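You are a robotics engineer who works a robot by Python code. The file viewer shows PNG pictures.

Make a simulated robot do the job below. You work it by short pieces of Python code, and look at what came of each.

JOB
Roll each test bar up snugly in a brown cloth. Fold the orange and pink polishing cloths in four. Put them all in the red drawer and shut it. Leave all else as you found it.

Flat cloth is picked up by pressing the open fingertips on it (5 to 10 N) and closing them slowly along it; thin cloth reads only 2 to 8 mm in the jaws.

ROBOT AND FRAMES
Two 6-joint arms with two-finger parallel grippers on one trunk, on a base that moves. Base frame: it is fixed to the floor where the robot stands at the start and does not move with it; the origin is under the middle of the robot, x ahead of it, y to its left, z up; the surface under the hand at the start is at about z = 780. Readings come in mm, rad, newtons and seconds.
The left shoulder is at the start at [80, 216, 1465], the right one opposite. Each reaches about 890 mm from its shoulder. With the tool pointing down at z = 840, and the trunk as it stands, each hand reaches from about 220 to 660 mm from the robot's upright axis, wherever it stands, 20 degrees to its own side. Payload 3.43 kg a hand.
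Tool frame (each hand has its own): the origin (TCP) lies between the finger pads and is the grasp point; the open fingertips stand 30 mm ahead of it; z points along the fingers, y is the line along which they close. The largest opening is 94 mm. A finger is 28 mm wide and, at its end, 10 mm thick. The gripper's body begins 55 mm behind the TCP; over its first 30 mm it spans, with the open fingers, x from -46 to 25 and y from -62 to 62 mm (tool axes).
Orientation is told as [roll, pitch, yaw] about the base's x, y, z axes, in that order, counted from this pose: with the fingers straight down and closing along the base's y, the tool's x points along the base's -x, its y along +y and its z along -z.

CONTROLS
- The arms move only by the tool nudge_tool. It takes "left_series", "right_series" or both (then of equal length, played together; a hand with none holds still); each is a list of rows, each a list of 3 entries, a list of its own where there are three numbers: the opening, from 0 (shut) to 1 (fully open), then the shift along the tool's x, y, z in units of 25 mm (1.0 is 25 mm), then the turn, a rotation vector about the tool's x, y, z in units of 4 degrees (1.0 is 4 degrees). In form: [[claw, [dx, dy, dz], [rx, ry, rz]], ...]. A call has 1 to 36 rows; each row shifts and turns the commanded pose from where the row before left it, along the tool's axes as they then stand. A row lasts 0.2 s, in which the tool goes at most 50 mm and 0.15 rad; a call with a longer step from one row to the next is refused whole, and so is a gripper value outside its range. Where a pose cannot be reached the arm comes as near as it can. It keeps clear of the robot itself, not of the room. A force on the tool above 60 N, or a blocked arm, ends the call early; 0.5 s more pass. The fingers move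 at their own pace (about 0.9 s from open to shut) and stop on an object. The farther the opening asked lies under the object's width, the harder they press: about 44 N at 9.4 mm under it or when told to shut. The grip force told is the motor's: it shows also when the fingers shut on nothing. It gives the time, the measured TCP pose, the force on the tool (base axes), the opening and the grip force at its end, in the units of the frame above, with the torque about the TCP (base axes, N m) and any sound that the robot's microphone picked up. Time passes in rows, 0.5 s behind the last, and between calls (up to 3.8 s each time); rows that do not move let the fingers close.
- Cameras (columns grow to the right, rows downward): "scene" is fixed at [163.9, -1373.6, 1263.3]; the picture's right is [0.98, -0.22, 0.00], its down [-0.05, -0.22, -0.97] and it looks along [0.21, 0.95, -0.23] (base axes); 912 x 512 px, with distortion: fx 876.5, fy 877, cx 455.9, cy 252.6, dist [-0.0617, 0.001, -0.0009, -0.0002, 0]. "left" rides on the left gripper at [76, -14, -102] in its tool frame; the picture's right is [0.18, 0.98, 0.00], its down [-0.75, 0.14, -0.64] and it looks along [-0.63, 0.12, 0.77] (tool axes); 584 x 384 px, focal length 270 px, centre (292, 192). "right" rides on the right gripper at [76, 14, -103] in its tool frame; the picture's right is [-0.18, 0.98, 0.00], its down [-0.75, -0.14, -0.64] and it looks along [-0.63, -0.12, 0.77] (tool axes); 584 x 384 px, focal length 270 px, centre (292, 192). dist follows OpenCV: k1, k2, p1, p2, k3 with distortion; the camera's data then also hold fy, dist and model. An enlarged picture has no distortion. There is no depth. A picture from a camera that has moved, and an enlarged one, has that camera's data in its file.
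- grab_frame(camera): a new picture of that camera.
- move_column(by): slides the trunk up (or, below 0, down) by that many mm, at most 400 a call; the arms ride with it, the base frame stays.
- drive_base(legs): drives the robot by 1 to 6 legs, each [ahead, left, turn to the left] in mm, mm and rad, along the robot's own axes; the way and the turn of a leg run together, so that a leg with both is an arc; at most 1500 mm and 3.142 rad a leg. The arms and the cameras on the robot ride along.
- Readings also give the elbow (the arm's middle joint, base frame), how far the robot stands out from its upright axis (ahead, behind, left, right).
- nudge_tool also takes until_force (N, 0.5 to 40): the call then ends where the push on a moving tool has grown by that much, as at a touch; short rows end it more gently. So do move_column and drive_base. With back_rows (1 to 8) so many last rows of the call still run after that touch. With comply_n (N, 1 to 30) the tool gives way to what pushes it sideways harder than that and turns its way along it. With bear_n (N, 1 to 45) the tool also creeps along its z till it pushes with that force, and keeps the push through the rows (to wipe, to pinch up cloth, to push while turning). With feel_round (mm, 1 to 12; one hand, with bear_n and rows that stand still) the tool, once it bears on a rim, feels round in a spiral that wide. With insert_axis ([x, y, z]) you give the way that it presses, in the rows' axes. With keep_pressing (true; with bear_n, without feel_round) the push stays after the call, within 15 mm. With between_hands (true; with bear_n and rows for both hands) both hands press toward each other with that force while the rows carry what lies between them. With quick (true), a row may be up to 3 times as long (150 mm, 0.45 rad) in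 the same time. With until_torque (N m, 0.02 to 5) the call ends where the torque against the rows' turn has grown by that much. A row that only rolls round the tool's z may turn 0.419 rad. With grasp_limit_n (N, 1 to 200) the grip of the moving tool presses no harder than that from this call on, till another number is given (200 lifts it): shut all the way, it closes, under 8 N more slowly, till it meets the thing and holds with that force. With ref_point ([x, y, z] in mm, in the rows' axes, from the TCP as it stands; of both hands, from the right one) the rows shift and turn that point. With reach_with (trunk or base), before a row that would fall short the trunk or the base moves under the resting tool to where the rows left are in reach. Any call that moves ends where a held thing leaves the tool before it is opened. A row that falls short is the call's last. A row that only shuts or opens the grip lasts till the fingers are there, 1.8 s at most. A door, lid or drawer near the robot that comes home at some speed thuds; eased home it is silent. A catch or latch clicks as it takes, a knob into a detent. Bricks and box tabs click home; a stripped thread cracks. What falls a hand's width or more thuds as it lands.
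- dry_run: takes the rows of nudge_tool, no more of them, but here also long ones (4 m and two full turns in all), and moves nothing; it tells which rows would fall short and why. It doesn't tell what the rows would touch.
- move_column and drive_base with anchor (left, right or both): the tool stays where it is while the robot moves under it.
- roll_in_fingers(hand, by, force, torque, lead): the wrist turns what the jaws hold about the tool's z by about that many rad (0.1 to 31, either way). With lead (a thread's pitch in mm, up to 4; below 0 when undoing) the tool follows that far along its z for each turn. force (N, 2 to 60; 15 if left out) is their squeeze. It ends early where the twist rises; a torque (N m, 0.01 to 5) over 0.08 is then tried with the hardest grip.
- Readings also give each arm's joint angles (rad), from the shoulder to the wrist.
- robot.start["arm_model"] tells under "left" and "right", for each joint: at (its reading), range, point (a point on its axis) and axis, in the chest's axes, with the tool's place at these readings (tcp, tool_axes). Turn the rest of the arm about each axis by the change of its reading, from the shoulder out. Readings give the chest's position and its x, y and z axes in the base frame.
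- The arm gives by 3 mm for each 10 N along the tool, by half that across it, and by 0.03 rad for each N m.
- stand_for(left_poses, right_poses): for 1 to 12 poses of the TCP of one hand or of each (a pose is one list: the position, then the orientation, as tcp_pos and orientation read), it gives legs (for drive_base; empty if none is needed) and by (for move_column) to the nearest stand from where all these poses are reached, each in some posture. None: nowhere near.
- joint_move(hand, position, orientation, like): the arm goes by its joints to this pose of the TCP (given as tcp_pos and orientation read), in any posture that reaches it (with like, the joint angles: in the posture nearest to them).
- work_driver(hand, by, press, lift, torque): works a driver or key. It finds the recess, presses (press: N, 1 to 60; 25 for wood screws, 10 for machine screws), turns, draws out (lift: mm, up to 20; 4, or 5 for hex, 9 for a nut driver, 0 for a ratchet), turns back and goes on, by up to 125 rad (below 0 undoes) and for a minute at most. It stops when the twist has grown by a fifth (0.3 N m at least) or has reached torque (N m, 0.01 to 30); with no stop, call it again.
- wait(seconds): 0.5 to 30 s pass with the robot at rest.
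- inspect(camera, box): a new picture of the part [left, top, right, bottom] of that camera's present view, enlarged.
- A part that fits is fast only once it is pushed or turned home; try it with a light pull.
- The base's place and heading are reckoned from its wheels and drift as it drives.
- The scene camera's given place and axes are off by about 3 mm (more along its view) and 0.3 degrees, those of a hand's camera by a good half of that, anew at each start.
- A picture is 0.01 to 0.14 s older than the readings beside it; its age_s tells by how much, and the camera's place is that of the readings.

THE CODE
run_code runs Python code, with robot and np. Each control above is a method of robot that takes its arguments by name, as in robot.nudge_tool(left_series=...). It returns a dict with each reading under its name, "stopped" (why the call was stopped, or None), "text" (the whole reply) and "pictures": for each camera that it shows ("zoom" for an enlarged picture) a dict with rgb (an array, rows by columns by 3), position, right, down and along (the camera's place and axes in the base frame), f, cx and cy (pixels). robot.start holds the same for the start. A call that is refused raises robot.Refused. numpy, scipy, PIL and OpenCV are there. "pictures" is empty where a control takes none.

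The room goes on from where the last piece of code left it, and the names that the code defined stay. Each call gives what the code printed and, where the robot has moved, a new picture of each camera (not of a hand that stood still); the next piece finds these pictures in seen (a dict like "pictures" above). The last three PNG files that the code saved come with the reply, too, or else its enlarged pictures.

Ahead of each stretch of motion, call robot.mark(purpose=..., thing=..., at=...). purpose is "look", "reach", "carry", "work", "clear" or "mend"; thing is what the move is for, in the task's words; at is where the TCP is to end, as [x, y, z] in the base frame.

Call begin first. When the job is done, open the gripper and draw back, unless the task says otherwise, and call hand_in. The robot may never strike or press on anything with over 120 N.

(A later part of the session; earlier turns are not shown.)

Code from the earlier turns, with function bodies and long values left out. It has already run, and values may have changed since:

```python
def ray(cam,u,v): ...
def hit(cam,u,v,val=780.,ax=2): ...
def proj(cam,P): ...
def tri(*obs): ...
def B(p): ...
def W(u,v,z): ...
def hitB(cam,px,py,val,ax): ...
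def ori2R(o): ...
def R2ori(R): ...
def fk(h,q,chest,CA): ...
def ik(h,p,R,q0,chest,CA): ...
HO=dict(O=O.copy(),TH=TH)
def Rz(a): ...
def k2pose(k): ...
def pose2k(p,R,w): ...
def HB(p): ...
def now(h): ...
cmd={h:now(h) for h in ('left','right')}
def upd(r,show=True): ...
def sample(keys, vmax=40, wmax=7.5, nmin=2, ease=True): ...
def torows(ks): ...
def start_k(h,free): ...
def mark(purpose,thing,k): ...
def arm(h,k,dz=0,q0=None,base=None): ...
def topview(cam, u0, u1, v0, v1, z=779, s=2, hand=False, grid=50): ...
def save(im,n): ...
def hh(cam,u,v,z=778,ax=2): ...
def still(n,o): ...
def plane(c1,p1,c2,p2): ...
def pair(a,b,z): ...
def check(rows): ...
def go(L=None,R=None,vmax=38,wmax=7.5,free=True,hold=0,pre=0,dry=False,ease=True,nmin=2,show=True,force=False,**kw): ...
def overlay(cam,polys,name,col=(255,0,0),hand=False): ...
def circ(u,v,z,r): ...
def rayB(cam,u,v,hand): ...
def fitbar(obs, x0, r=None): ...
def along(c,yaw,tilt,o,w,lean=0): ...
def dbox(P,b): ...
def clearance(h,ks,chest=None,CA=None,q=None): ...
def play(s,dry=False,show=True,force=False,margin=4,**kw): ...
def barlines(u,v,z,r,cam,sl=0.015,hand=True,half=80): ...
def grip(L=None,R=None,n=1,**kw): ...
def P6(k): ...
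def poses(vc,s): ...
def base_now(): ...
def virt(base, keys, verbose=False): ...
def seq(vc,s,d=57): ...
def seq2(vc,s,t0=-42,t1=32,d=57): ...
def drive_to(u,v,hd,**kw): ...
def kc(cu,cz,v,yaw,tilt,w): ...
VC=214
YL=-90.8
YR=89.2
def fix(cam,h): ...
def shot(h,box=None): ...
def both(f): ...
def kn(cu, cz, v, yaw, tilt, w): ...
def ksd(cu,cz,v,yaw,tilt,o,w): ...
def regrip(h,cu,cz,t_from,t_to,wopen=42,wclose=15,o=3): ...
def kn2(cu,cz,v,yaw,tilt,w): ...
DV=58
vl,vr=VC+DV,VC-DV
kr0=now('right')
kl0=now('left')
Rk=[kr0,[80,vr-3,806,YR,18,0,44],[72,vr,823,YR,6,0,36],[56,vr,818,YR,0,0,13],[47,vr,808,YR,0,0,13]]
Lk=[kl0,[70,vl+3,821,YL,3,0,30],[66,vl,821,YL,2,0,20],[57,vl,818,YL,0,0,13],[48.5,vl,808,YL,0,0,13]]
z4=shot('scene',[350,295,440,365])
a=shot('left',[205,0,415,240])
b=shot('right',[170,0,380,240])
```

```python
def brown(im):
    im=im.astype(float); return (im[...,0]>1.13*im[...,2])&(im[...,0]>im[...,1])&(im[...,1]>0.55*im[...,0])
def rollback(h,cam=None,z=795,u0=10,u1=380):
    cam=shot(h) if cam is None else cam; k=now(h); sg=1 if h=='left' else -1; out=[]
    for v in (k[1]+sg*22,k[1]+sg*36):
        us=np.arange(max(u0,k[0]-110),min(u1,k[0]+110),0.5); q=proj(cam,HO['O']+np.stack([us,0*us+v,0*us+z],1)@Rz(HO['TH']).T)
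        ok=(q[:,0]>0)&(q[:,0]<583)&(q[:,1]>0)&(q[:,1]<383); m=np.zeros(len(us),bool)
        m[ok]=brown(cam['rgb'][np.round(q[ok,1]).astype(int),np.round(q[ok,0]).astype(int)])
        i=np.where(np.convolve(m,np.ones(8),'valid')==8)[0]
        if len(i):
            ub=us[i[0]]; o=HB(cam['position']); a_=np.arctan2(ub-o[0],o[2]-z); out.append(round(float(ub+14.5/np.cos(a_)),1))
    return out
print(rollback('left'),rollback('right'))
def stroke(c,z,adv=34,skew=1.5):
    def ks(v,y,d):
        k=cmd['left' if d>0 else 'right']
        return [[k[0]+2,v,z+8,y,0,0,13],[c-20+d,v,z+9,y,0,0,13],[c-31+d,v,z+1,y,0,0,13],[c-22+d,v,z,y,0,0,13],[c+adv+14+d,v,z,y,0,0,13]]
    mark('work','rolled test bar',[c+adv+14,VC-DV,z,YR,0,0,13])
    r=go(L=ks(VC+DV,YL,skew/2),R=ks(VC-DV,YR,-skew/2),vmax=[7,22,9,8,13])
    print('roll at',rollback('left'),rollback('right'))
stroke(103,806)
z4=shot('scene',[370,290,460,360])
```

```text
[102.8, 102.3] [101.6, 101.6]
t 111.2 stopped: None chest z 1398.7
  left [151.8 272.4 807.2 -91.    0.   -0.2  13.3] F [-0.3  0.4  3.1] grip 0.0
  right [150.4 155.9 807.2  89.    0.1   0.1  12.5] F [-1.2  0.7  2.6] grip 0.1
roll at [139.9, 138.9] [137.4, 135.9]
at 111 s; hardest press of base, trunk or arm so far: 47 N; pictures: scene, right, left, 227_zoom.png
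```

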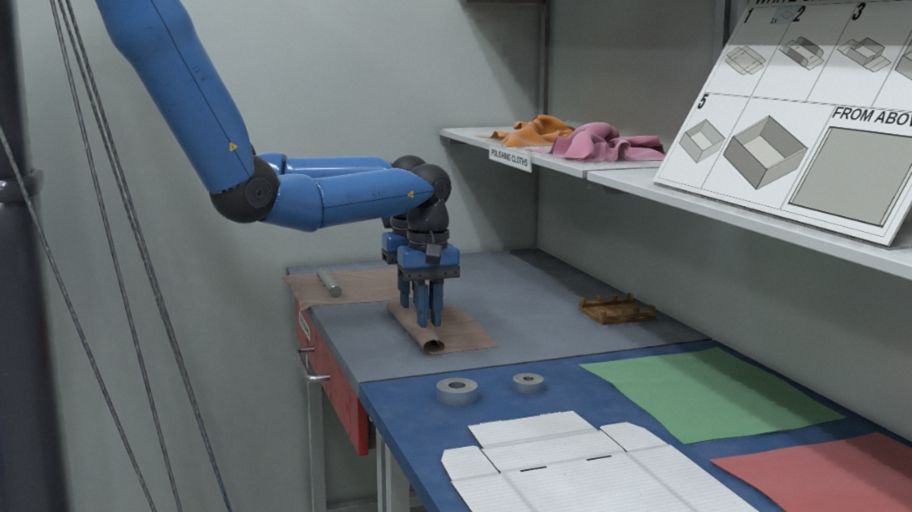

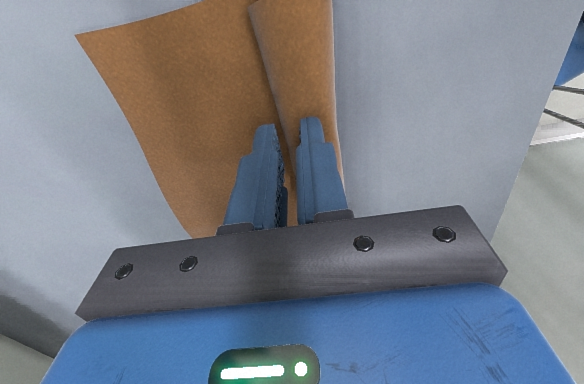

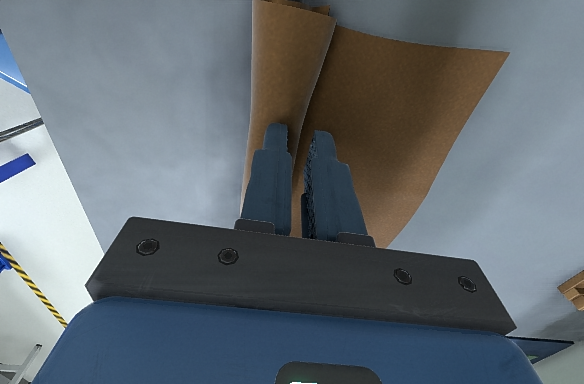

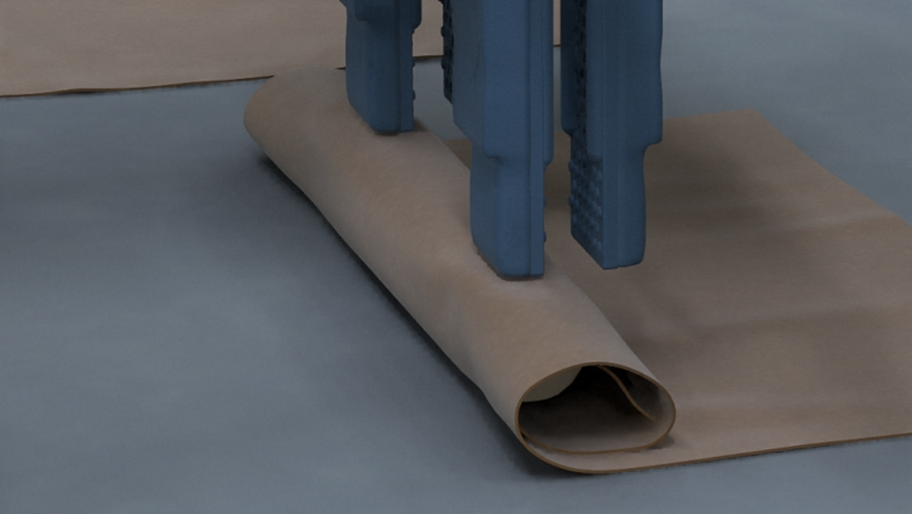

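```python
def stroke(c,z,adv=34,skew=1.5,tilt=0):
    t=np.radians(-tilt)
    def P(x,d,v,y,dz=0,du=0): return [c+d+du-15*np.sin(t)+x+(x-20)*np.cos(t),v,z+dz-15*(1-np.cos(t))+(x-20)*np.sin(t),y,tilt,0,13]
    def ks(v,y,d,h):
        k=cmd[h]
        return [[k[0]+2,v,k[2]+9,y,k[4],0,13],[c-20+d,v,z+10+16*np.sin(t),y,tilt,0,13],P(-1,d,v,y,1.5,-9),P(-1,d,v,y),P(adv,d,v,y)]
    mark('work','rolled test bar',P(adv,0,VC-DV,YR))
    r=go(L=ks(VC+DV,YL,skew/2,'left'),R=ks(VC-DV,YR,-skew/2,'right'),vmax=[7,22,9,8,13])
    a,b=rollback('left'),rollback('right'); print('roll at',a,b); return np.mean([a[0],b[0]])
c=stroke(138.5,806.8)
c=stroke(c,807.8,tilt=-5)
z4=shot('scene',[405,285,505,360])
```

```text
t 114.3 stopped: None chest z 1398.7
  left [187.2 272.1 807.6 -91.1   0.   -0.2  13.3] F [-3.4  1.7  4.4] grip 0.2
  right [185.7 156.4 808.   89.4  -0.5  -0.   12.5] F [-1.1  0.7  4.7] grip 0.1
roll at [176.7, 176.2] [174.8, 173.8]
t 117.3 stopped: None chest z 1398.7
  left [222.7 272.1 808.6 -90.5  -4.9   0.5  13.3] F [-2.4  0.4  2.7] grip 0.4
  right [221.7 156.3 808.8  89.4  -4.7   0.1  12.5] F [-1.8 -0.3  5.1] grip 0.0
roll at [213.2, 213.2] [212.7, 211.7]
at 117 s; hardest press of base, trunk or arm so far: 47 N; pictures: scene, right, left, 237_zoom.png
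```

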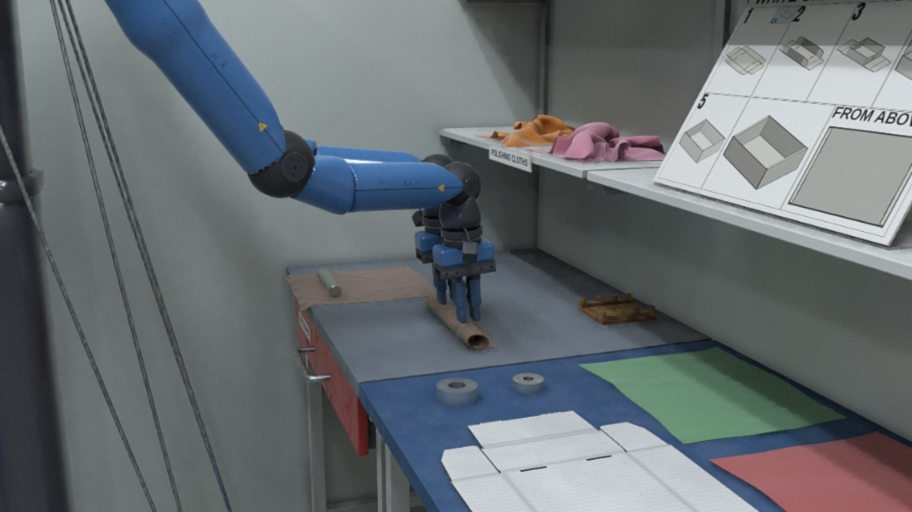

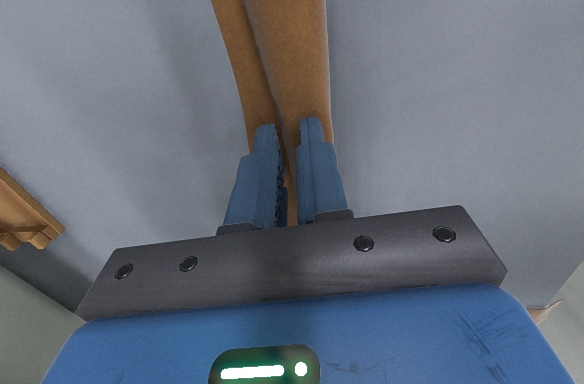

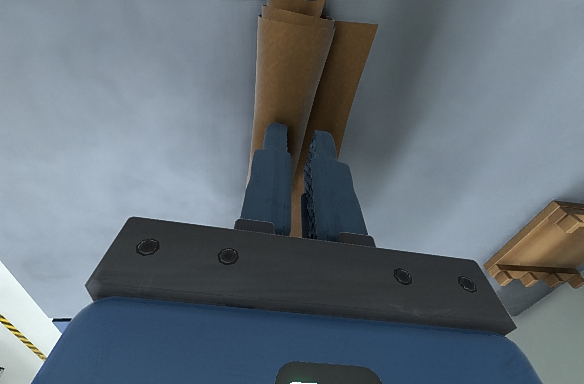

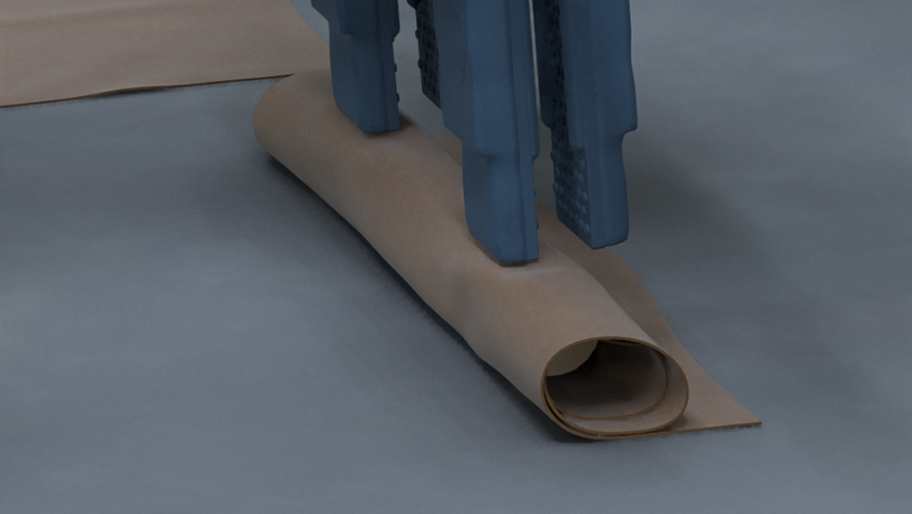

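```python
a=shot('left');b=shot('right')
print(hh(a,377,24,781),hh(a,345,140,781),hh(b,211,0,781),hh(b,247,150,781))
c=stroke(213,808.8,adv=33,tilt=-11)
z4=shot('scene',[415,285,515,360])
```

```text
[257.1 334.3 781. ] [260.9 266.7 781. ] [250.7  85.6 781. ] [259. 172. 781.]
t 120.5 stopped: None chest z 1398.6
  left [256.1 272.  809.8 -90.8 -11.   -0.2  13.3] F [-2.6 -0.9  1.2] grip 0.1
  right [254.8 155.8 809.7  89.  -10.8  -0.2  12.6] F [-1.6  1.8  4.1] grip 0.3
roll at [248.7, 248.7] [249.4, 248.4]
at 120 s; hardest press of base, trunk or arm so far: 47 N; pictures: scene, right, left, 245_zoom.png
```

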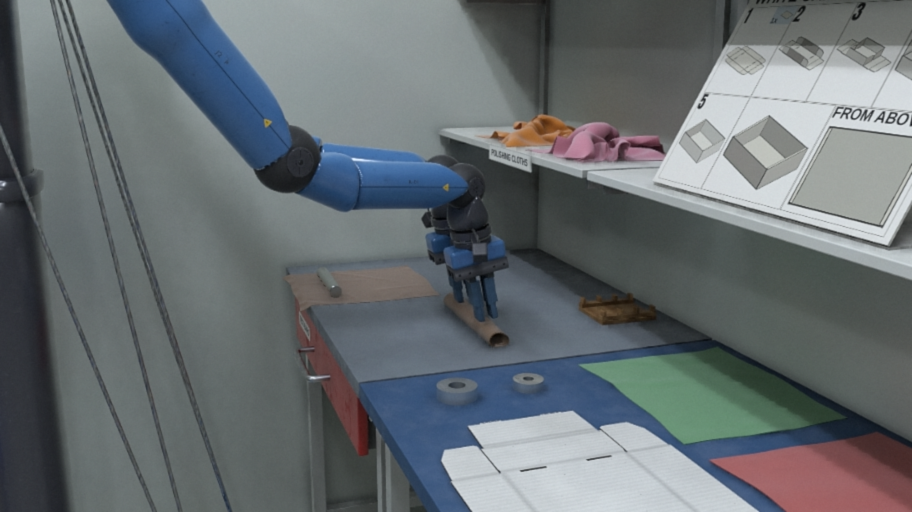

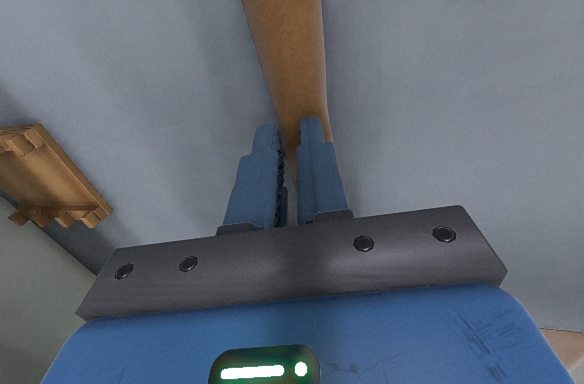

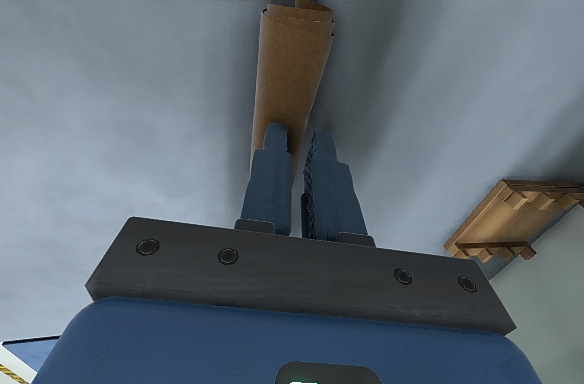

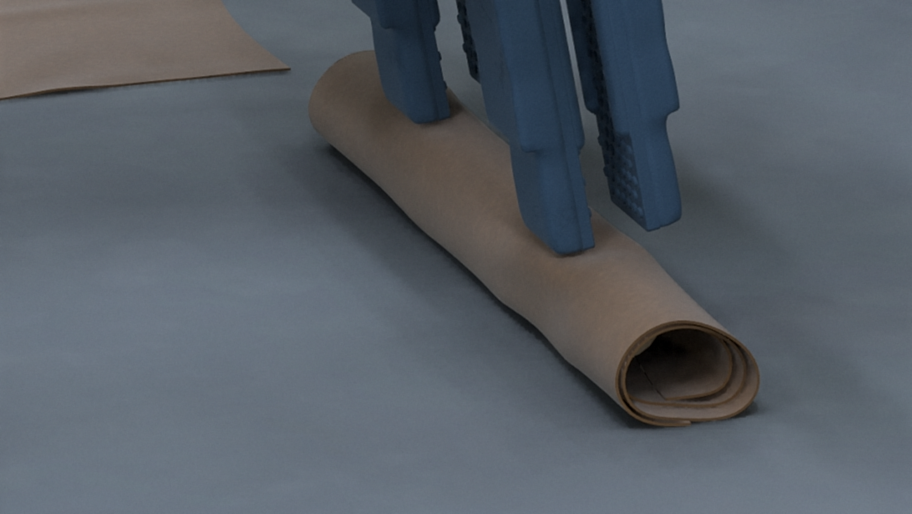

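```python
def seq3(vc,s,d=58,t0=-44):
    y=-s*90-0.8
    return [[0,vc+s*d,850,y,-25,0,0],[-22,vc+s*d,800,y,t0,0,28],[-22,vc+s*d,777,y,t0,0,28],[55,vc+s*d,820,y,25,0,26],[80,vc+s*d,792,y,27,0,26],[190,vc+s*d,808,y,-4,0,26],[256,vc+s*d,809,y,-14,0,26]]
for base in ([-380,400,1399,18],[-375,400,1399,20],[-370,400,1399,22],[-370,410,1399,20],[-385,400,1399,16]):
    print(base,virt(base,{'left':seq3(535,1),'right':seq3(535,-1)}))
```

```text
[-380, 400, 1399, 18] ['every row is in reach']
[-375, 400, 1399, 20] ['left hand would fall short: row 5 (row 5: the arm is stretched; short by 4.0 mm and 0.0 rad; the last pose is in reach with the trunk moved by -200.0 ']
[-370, 400, 1399, 22] ['left hand would fall short: row 5 (row 5: the arm is stretched; short by 6.0 mm and 0.0 rad; the last pose is in reach with the trunk moved by -250.0 ']
[-370, 410, 1399, 20] ['every row is in reach']
[-385, 400, 1399, 16] ['every row is in reach']
at 120 s; hardest press of base, trunk or arm so far: 47 N; pictures: scene
```

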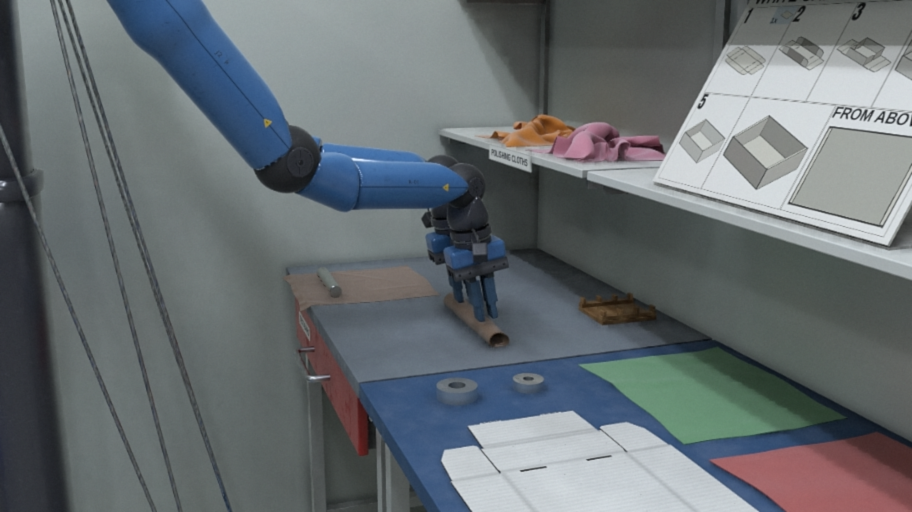

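```python
def xfer(k,bfrom,bto):
    # pose k with robot at bfrom -> same pose relative to the robot when it stands at bto
    Rb=Rz(HO['TH']); c0=HO['O']+Rb@np.array(bfrom[:3],float); c1=HO['O']+Rb@np.array(bto[:3],float); dR=Rz(np.radians(bto[3]-bfrom[3]))
    p,R=k2pose(k); o=pose2k(c1+dR@(p-c0),dR@R,k[6]); o[3]+=360*round((k[3]-o[3])/360); return o
B2=[-380,402,1398.7,17]
tl=xfer([-10,535+60,850,YL,-28,0,28],B2,base_now()); tr=xfer([-10,535-60,850,YR,-28,0,28],B2,base_now())
print(tl,tr)
mark('clear','rolled test bar',tr)
r=go(L=[[254,272,838,YL,-12,0,14],tl],R=[[253,156,838,YR,-12,0,14],tr],vmax=[14,42])
a=shot('left');b=shot('right')
```

```text
[  32.3  292.3  849.9 -110.   -26.7   -8.9   28. ] [ -2.9 177.6 849.9  70.  -26.7  -8.9  28. ]
t 123.6 stopped: None chest z 1398.6
  left [  33.1  291.9  849.4 -109.9  -26.8   -8.7   28.3] F [ 0.3  0.9 -1. ] grip 0.1
  right [ -2.4 176.6 848.   70.  -27.1  -9.   28.4] F [-0.1 -1.1  1.5] grip 0.1
at 124 s; hardest press of base, trunk or arm so far: 47 N; pictures: scene, right, left
```

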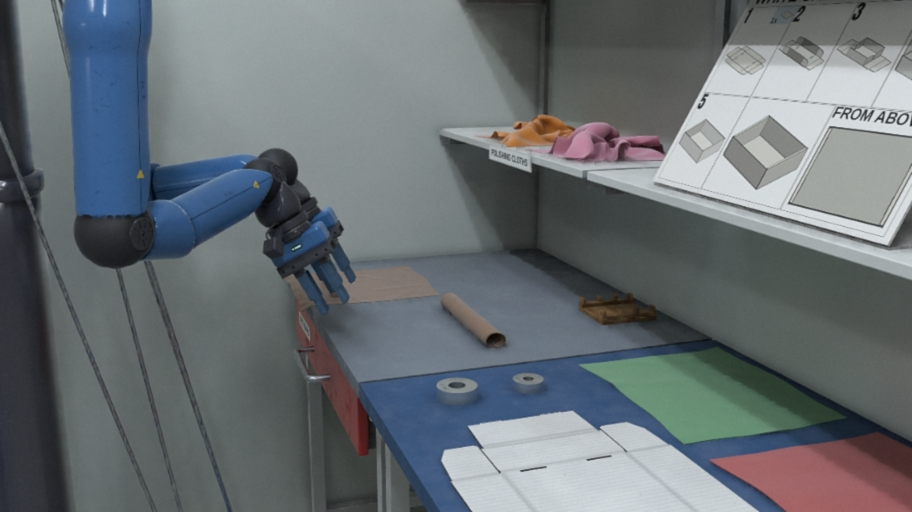

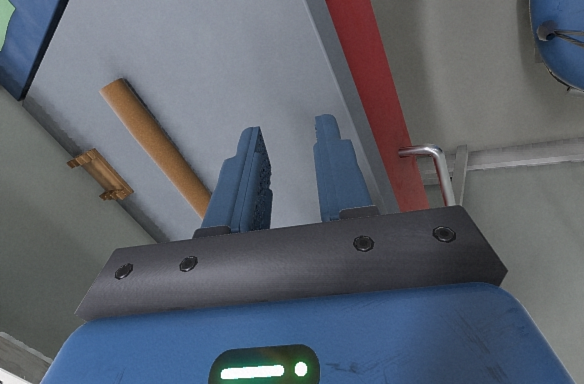

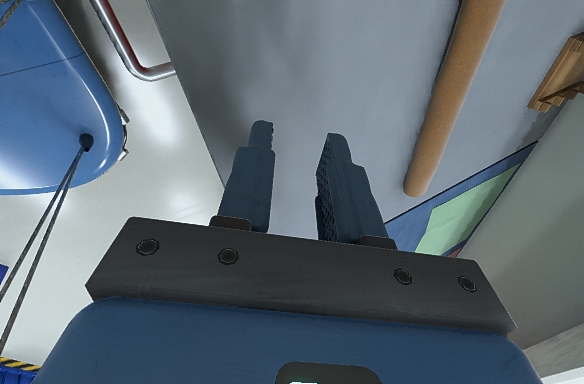

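```python
bn=base_now();print(bn)
for z in (150,200,250,300):
    print(z,hh(a,86,142,z)[:2]-bn[:2],hh(b,546,31,z)[:2]-bn[:2])
for z in (100,200):
    print(z,[np.round(hh(a,*p,z)[:2]-bn[:2]) for p in [(48,2),(100,80),(124,135),(105,172),(60,190),(2,194)]],[np.round(hh(b,*p,z)[:2]-bn[:2]) for p in [(529,2),(533,45),(550,72),(582,91)]])
print('skirting',[hh(b,*p,0) for p in [(480,172),(580,160)]],[hh(b,*p,100) for p in [(480,150),(580,141)]])
print('handle',hh(b,404,152,695),hh(b,440,150,695),hh(a,172,68,695),hh(a,143,74,695))
```

```text
[-377.2  216.4 1398.6   -0.1]
150 [ 107.3 -229.6] [214.7 146.6]
200 [ 123.  -204.8] [218.7 132. ]
250 [ 138.6 -180.1] [222.7 117.4]
300 [ 154.3 -155.3] [226.6 102.8]
100 [array([210.,  65.]), array([ 215., -108.]), array([ 189., -271.]), array([  79., -368.]), array([ -56., -374.]), array([-171., -322.])] [array([237.,  90.]), array([233., 183.]), array([204., 257.]), array([150., 321.])]
200 [array([228.,  77.]), array([232., -75.]), array([ 209., -219.]), array([ 112., -305.]), array([  -7., -310.]), array([-109., -265.])] [array([242.,  69.]), array([238., 151.]), array([213., 216.]), array([165., 274.])]
skirting [array([  1. , 819.1,   0. ]), array([-246.9,  805.9,    0. ])] [array([-17.5, 664.1, 100. ]), array([-229.2,  675.2,  100. ])]
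handle [ -6.6 282.2 695. ] [-40.8 285.9 695. ] [ -5.7 295.9 695. ] [-29.7 297.6 695. ]
at 124 s; hardest press of base, trunk or arm so far: 47 N; pictures: none, as the robot has not moved
```

```python
mark('reach','brown cloth',[-10,475,850,YR,-28,0,28])
r=drive_to(-380,399,16.5)
a=shot('left');b=shot('right')
save(np.hstack([topview(a,-60,280,380,700,s=2,z=781,hand=True,grid=25),topview(b,-60,280,380,700,s=2,z=781,hand=True,grid=25)]),'t2')
```

```text
leg [ 23.3 181.8] 0.289275052411375
t 125.8 stopped: None chest z 1398.6
  left [ -6.1 586.8 849.5 -91.9 -28.1  -0.4  28.3] F [ 1.6  1.  -0.8] grip 0.0
  right [ -9.  466.3 848.4  88.1 -28.3  -0.6  28.4] F [-1.1  0.8  0.7] grip 0.1
base [-380.3  401.8 1398.6   15.9]
at 126 s; hardest press of base, trunk or arm so far: 47 N; pictures: scene, right, left, t2.png
```

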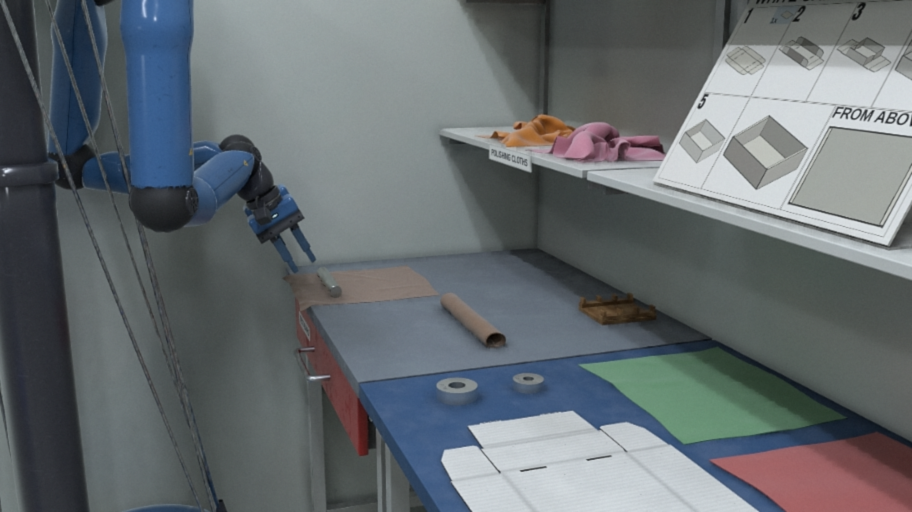

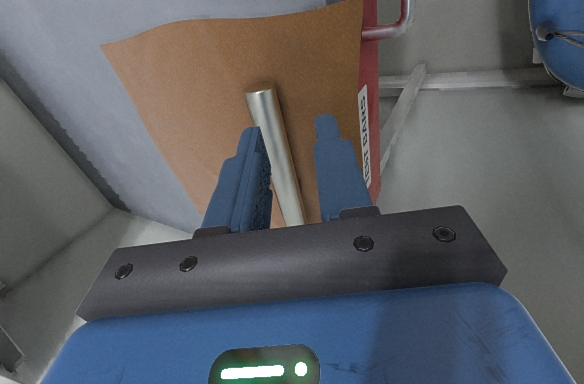

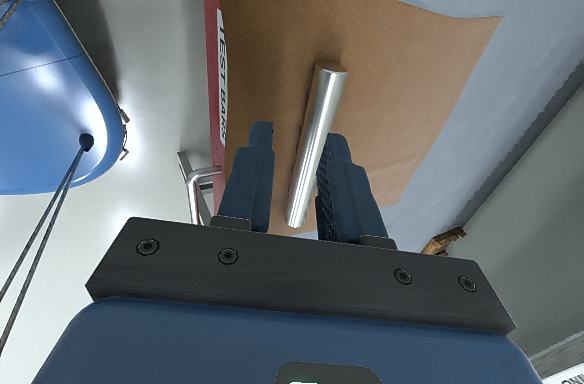

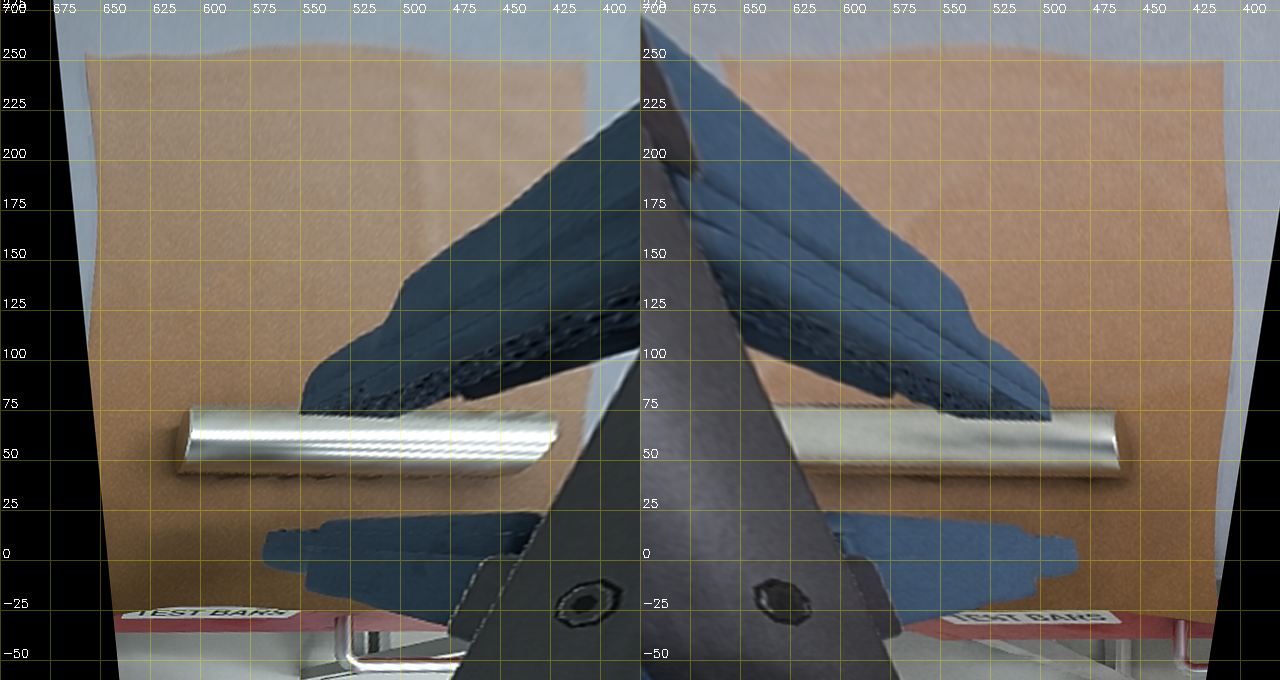

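```python
za=shot('left',[190,40,400,240]);zb=shot('right',[220,0,420,200])
overlay(za,barlines(49,535,794,12.5,za,sl=0.012)+[[[-6.5,400,780],[-6.5,700,780]],[[-23,400,776],[-23,700,776]]],'a',hand=True)
overlay(zb,barlines(49,535,794,12.5,zb,sl=0.012)+[[[-6.5,380,780],[-6.5,700,780]],[[-23,400,776],[-23,700,776]]],'b',hand=True)
```

```text
at 126 s; hardest press of base, trunk or arm so far: 47 N; pictures: a.png, b.png
```

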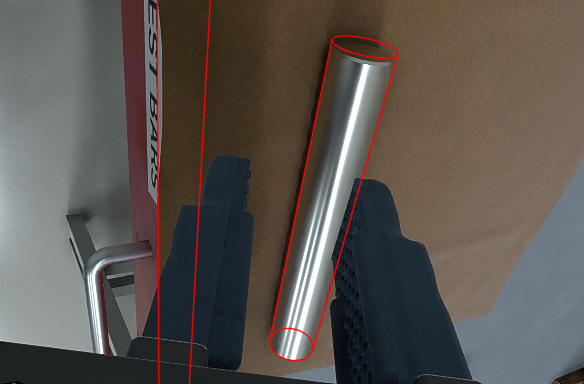

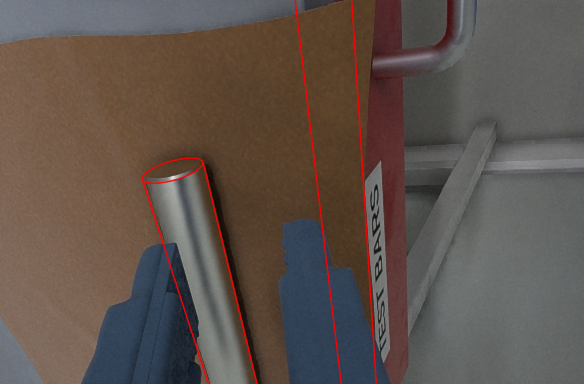

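```python
VC=535;DV=60;vl,vr=VC+DV,VC-DV
mark('reach','brown cloth',[-6,vr,787,YR,-44,0,0])
r=go(**both(lambda v,y:[kn(-38,800,v,y,-40,34),kn(-34,762,v,y,-44,34)]),vmax=[22,15])
za=shot('left',[220,0,400,240]);zb=shot('right',[200,0,380,240])
ln=[[[-8.5,380,780],[-8.5,700,780]],[[-24,400,776],[-24,700,776]]]
overlay(za,ln,'a',hand=True);overlay(zb,ln,'b',hand=True)
```

```text
t 127.6 stopped: None chest z 1398.7
  left [-21.9 594.1 774.  -90.8 -43.9   0.2  34.3] F [ 0.3  1.8 -0.7] grip 0.1
  right [-21.4 474.4 773.8  89.1 -43.8   0.3  33.4] F [ 0.3 -0.9  5.1] grip 0.1
at 128 s; hardest press of base, trunk or arm so far: 47 N; pictures: scene, right, left, a.png, b.png
```

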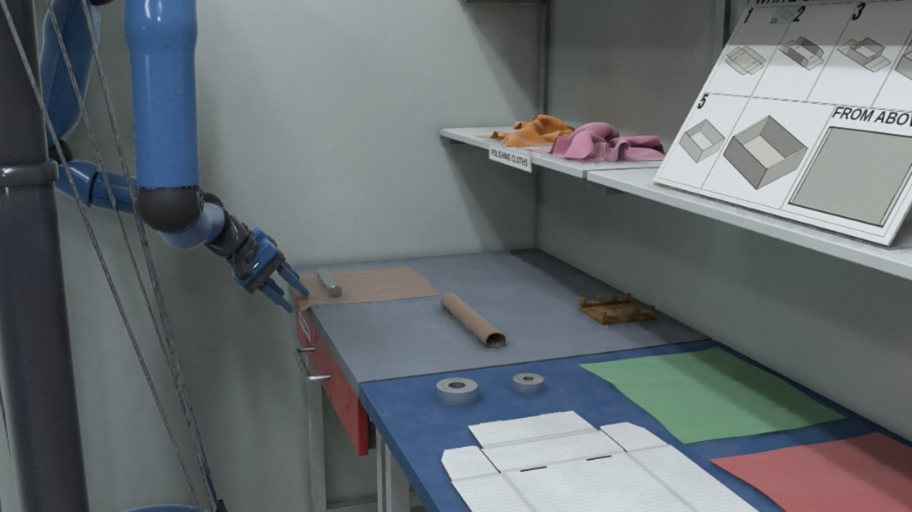

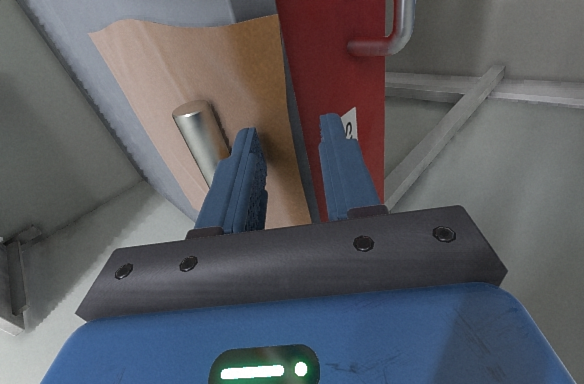

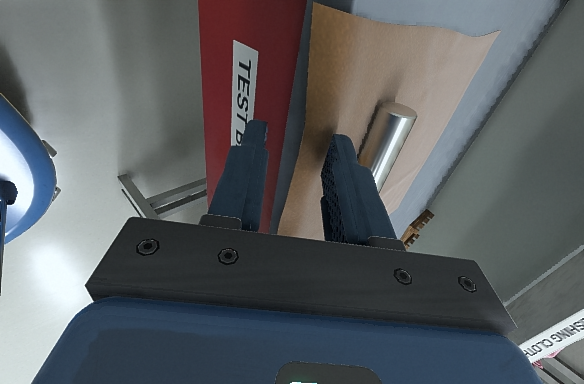

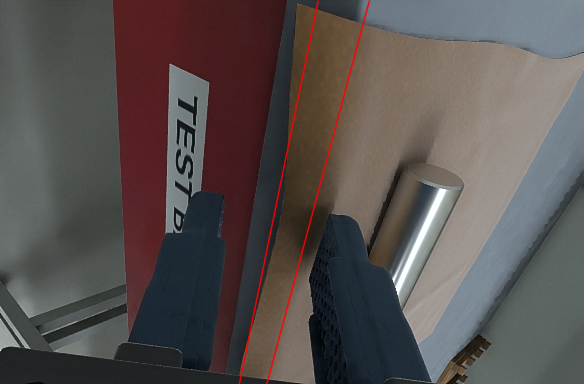

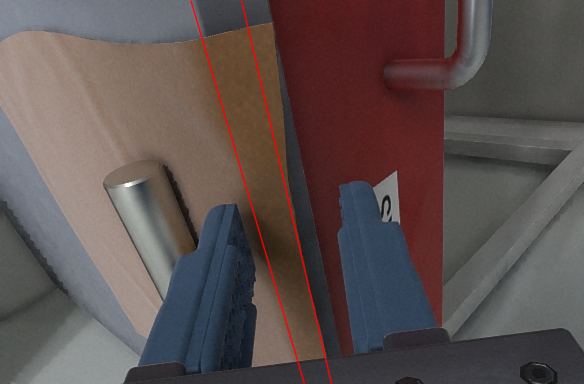

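```python
r=go(**both(lambda v,y:[[-4.5,v,775.5,y,-44,0,34],[-5.5,v,781,y,-44,0,17],[-7,v,787.5,y,-44,0,0]]),vmax=[7,2.5,2.5],hold=2)
a=shot('left',[215,40,395,160]);b=shot('right',[200,40,380,160]);save(np.hstack([a['rgb'],b['rgb']]),'a')
```

```text
t 130.3 stopped: None chest z 1398.6
  left [ -6.9 594.7 787.1 -90.8 -44.   -0.3   1.7] F [ 1.   0.9 -1.2] grip 43.8
  right [ -7.1 474.3 788.1  89.1 -44.4  -0.7   1.6] F [0.8 0.3 1.7] grip 43.8
  > left_mean force: [0.98, 1.13, -1.21]
  > right_mean force: [0.15, -0.06, 1.73]
at 130 s; hardest press of base, trunk or arm so far: 47 N; pictures: scene, right, left, a.png
```

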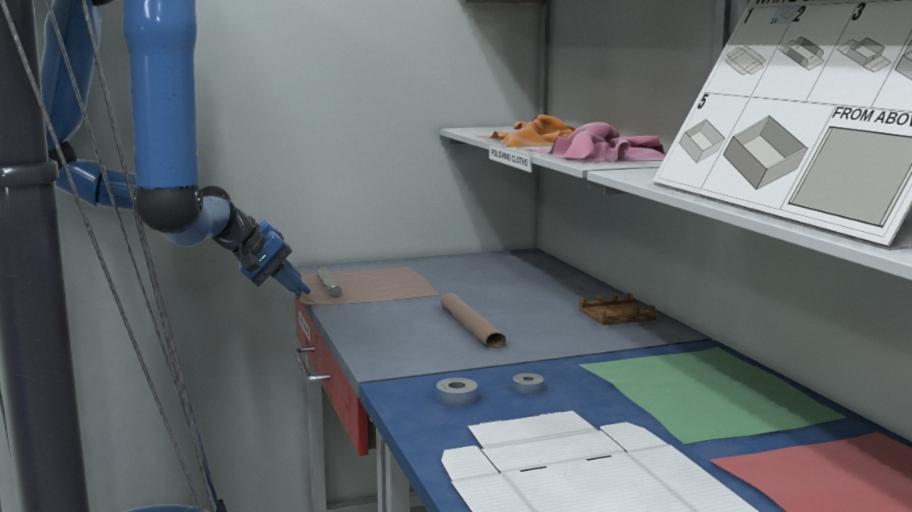

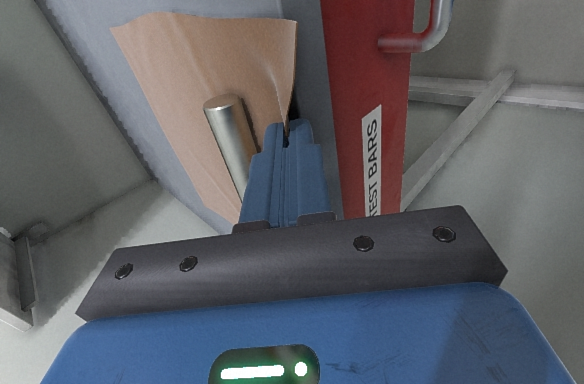

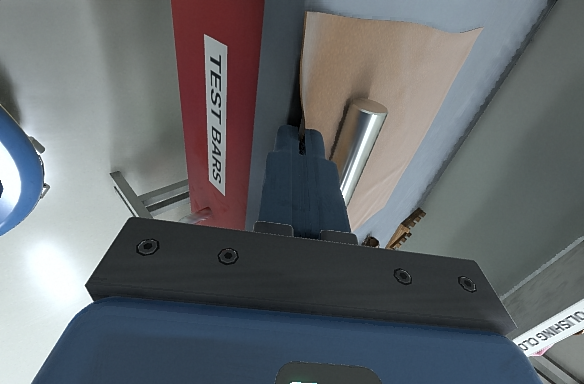

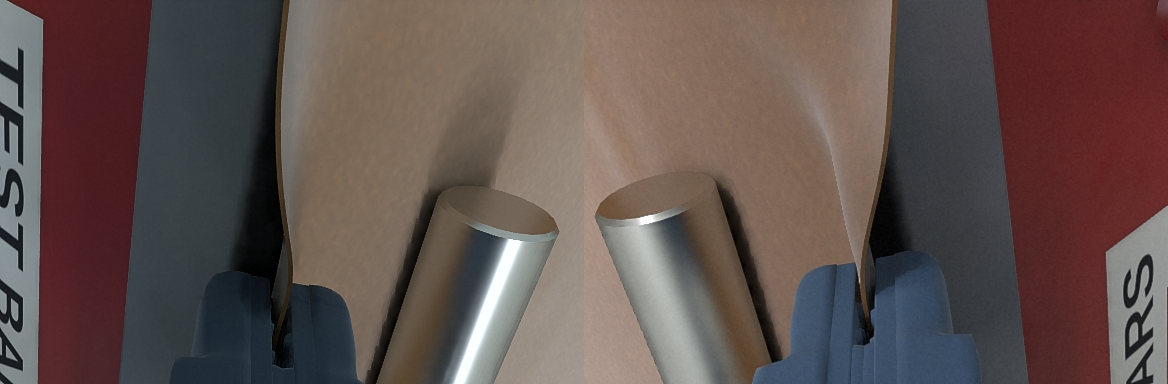

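```python
def sk(v): return (v-VC)*0.012
def kf(cu,cz,v,yaw,tilt,w):   # by the far finger's inner tip corner
    t=np.radians(tilt); return [cu+sk(v)-w/2*np.cos(t),v,cz+w/2*np.sin(t),yaw,tilt,0,w]
mark('work','brown cloth',[62,vr,813,YR,26,0,0])
r=go(**both(lambda v,y:[[-4+sk(v),v,799.5,y,-39,0,0],[7.5+sk(v),v,817.3,y,-27,0,0],[35.6+sk(v),v,829.3,y,-2,0,0],[57+sk(v),v,821.3,y,20,0,0],[62.2+sk(v),v,813,y,26,0,0]]),vmax=[12,12,12,12,6],wmax=7)
z4=shot('scene',[290,255,380,320])
DV=63;vl,vr=VC+DV,VC-DV
r=go(**both(lambda v,y:[[63+sk(v),v-np.sign(v-VC)*3,815,y,26,0,20],[66,v-np.sign(v-VC)*2,831,y,21,0,42],[54,v,828,y,6,0,52],kf(64.5,820,v,y,-8,52)]),vmax=[1.2,8,12,12],wmax=7)
z5=shot('scene',[290,255,380,320])
a=shot('left',[205,0,415,240]);b=shot('right',[170,0,380,240]);save(np.hstack([a['rgb'],b['rgb']]),'a');save(z5['rgb'],'b')
```

```text
t 134.4 stopped: None chest z 1398.6
  left [ 62.9 595.2 813.8 -90.6  25.7  -0.1   1.8] F [-0.5  1.8 -0.3] grip 22.1
  right [ 61.3 476.8 812.   89.6  26.2   0.4   1.7] F [0.  0.2 0.4] grip 21.7
t 137.2 stopped: None chest z 1398.6
  left [ 39.7 597.8 816.4 -91.   -7.8   0.2  52.1] F [ 0.3  1.5 -1. ] grip 0.0
  right [ 39.1 472.  816.7  89.2  -8.   -0.2  52.3] F [ 0.9  0.5 -1.4] grip 0.0
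at 137 s; hardest press of base, trunk or arm so far: 47 N; pictures: scene, right, left, a.png, b.png
```

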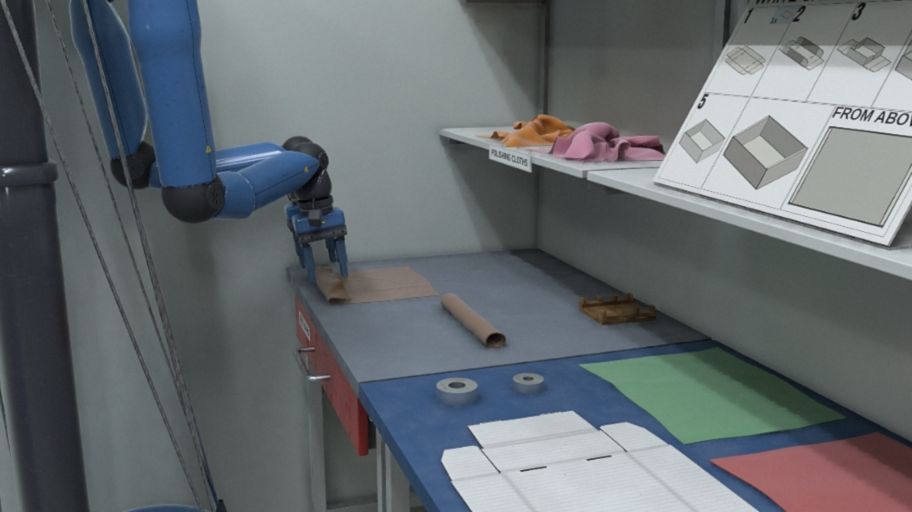

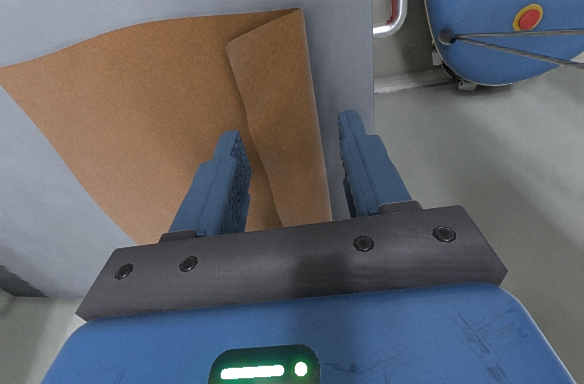

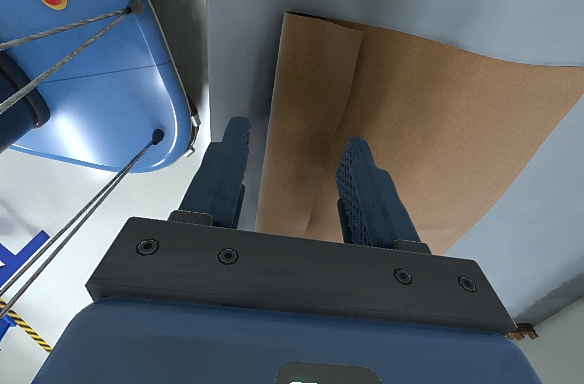

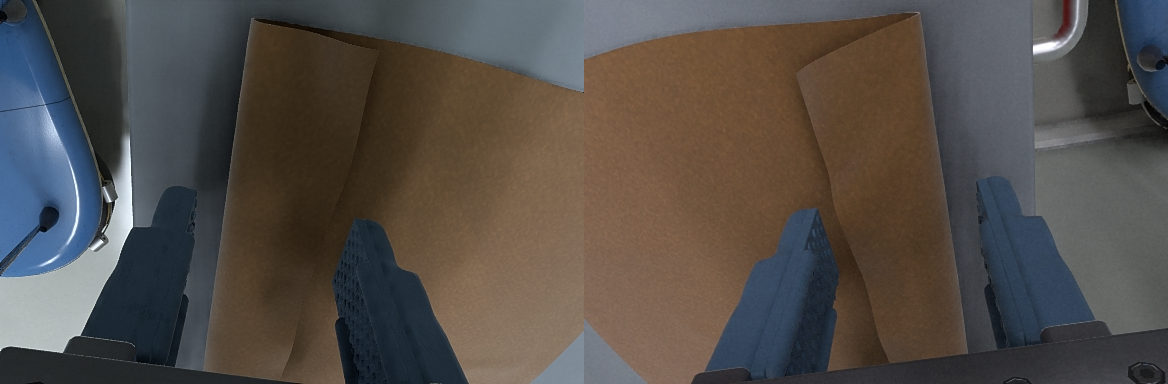

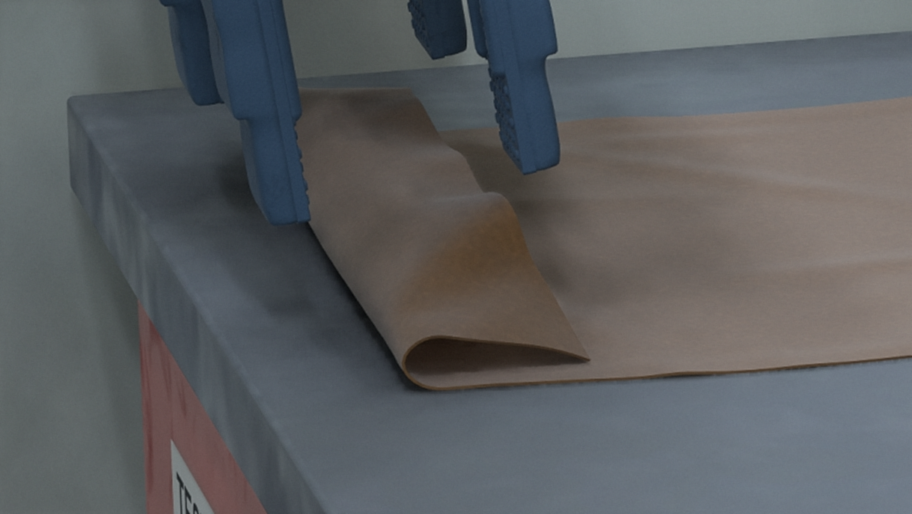

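```python
print('L hem',[hh(a,*p,802) for p in [(352,160),(335,205),(310,280),(296,350)]],'back',[hh(a,*p,792) for p in [(226,190),(211,320)]])
print('R hem',[hh(b,p[0]-584,p[1],803) for p in [(829,170),(835,210),(852,255),(873,310)]],'back',[hh(b,p[0]-584,p[1],792) for p in [(941,190),(961,320)]])
```

```text
L hem [array([ 67.6, 623. , 802. ]), array([ 66.3, 605.4, 802. ]), array([ 65.1, 569.9, 802. ]), array([ 68.5, 526.7, 802. ])] back [array([ 26. , 602.6, 792. ]), array([ 26.3, 535.8, 792. ])]
R hem [array([ 64.1, 451.9, 803. ]), array([ 66.7, 467.7, 803. ]), array([ 65.8, 488.6, 803. ]), array([ 64.4, 519.1, 803. ])] back [array([ 26.8, 470.1, 792. ]), array([ 26.8, 538.1, 792. ])]
at 137 s; hardest press of base, trunk or arm so far: 47 N; pictures: none, as the robot has not moved
```

```python
def knf(N,F,v,yaw,w=None):
    N=np.array(N,float);F=np.array(F,float);d=F-N;c=(N+F)/2
    return [c[0]+sk(v),v,c[1],yaw,-np.degrees(np.arctan2(d[1],d[0])),0,np.linalg.norm(d) if w is None else w]
mark('reach','test bar in brown cloth',[50,vr,792,YR,-28,0,15])
r=go(**both(lambda v,y:[knf((16,788),(63,815),v,y),knf((33,787.3),(63,807.5),v,y),knf((38.3,786.3),(61.8,798.6),v,y,15)]),vmax=[8,3,1.6],wmax=6,hold=2,grasp_limit_n=22)
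z5=shot('scene',[290,255,380,320])
a=shot('left',[205,0,415,240]);b=shot('right',[170,0,380,240]);save(np.hstack([a['rgb'],b['rgb']]),'a');save(z5['rgb'],'b')
```

```text
t 140.1 stopped: None chest z 1398.7
  left [ 51.  597.6 794.5 -90.8 -27.9   0.1  26. ] F [0.1 1.2 2.8] grip 19.7
  right [ 48.6 472.2 794.8  89.2 -28.    0.2  26.1] F [0.  0.4 6.4] grip 20.6
  > left_mean force: [0.44, 1.42, 2.92]
  > right_mean force: [-0.36, 0.31, 6.61]
at 141 s; hardest press of base, trunk or arm so far: 47 N; pictures: scene, right, left, a.png, b.png
```

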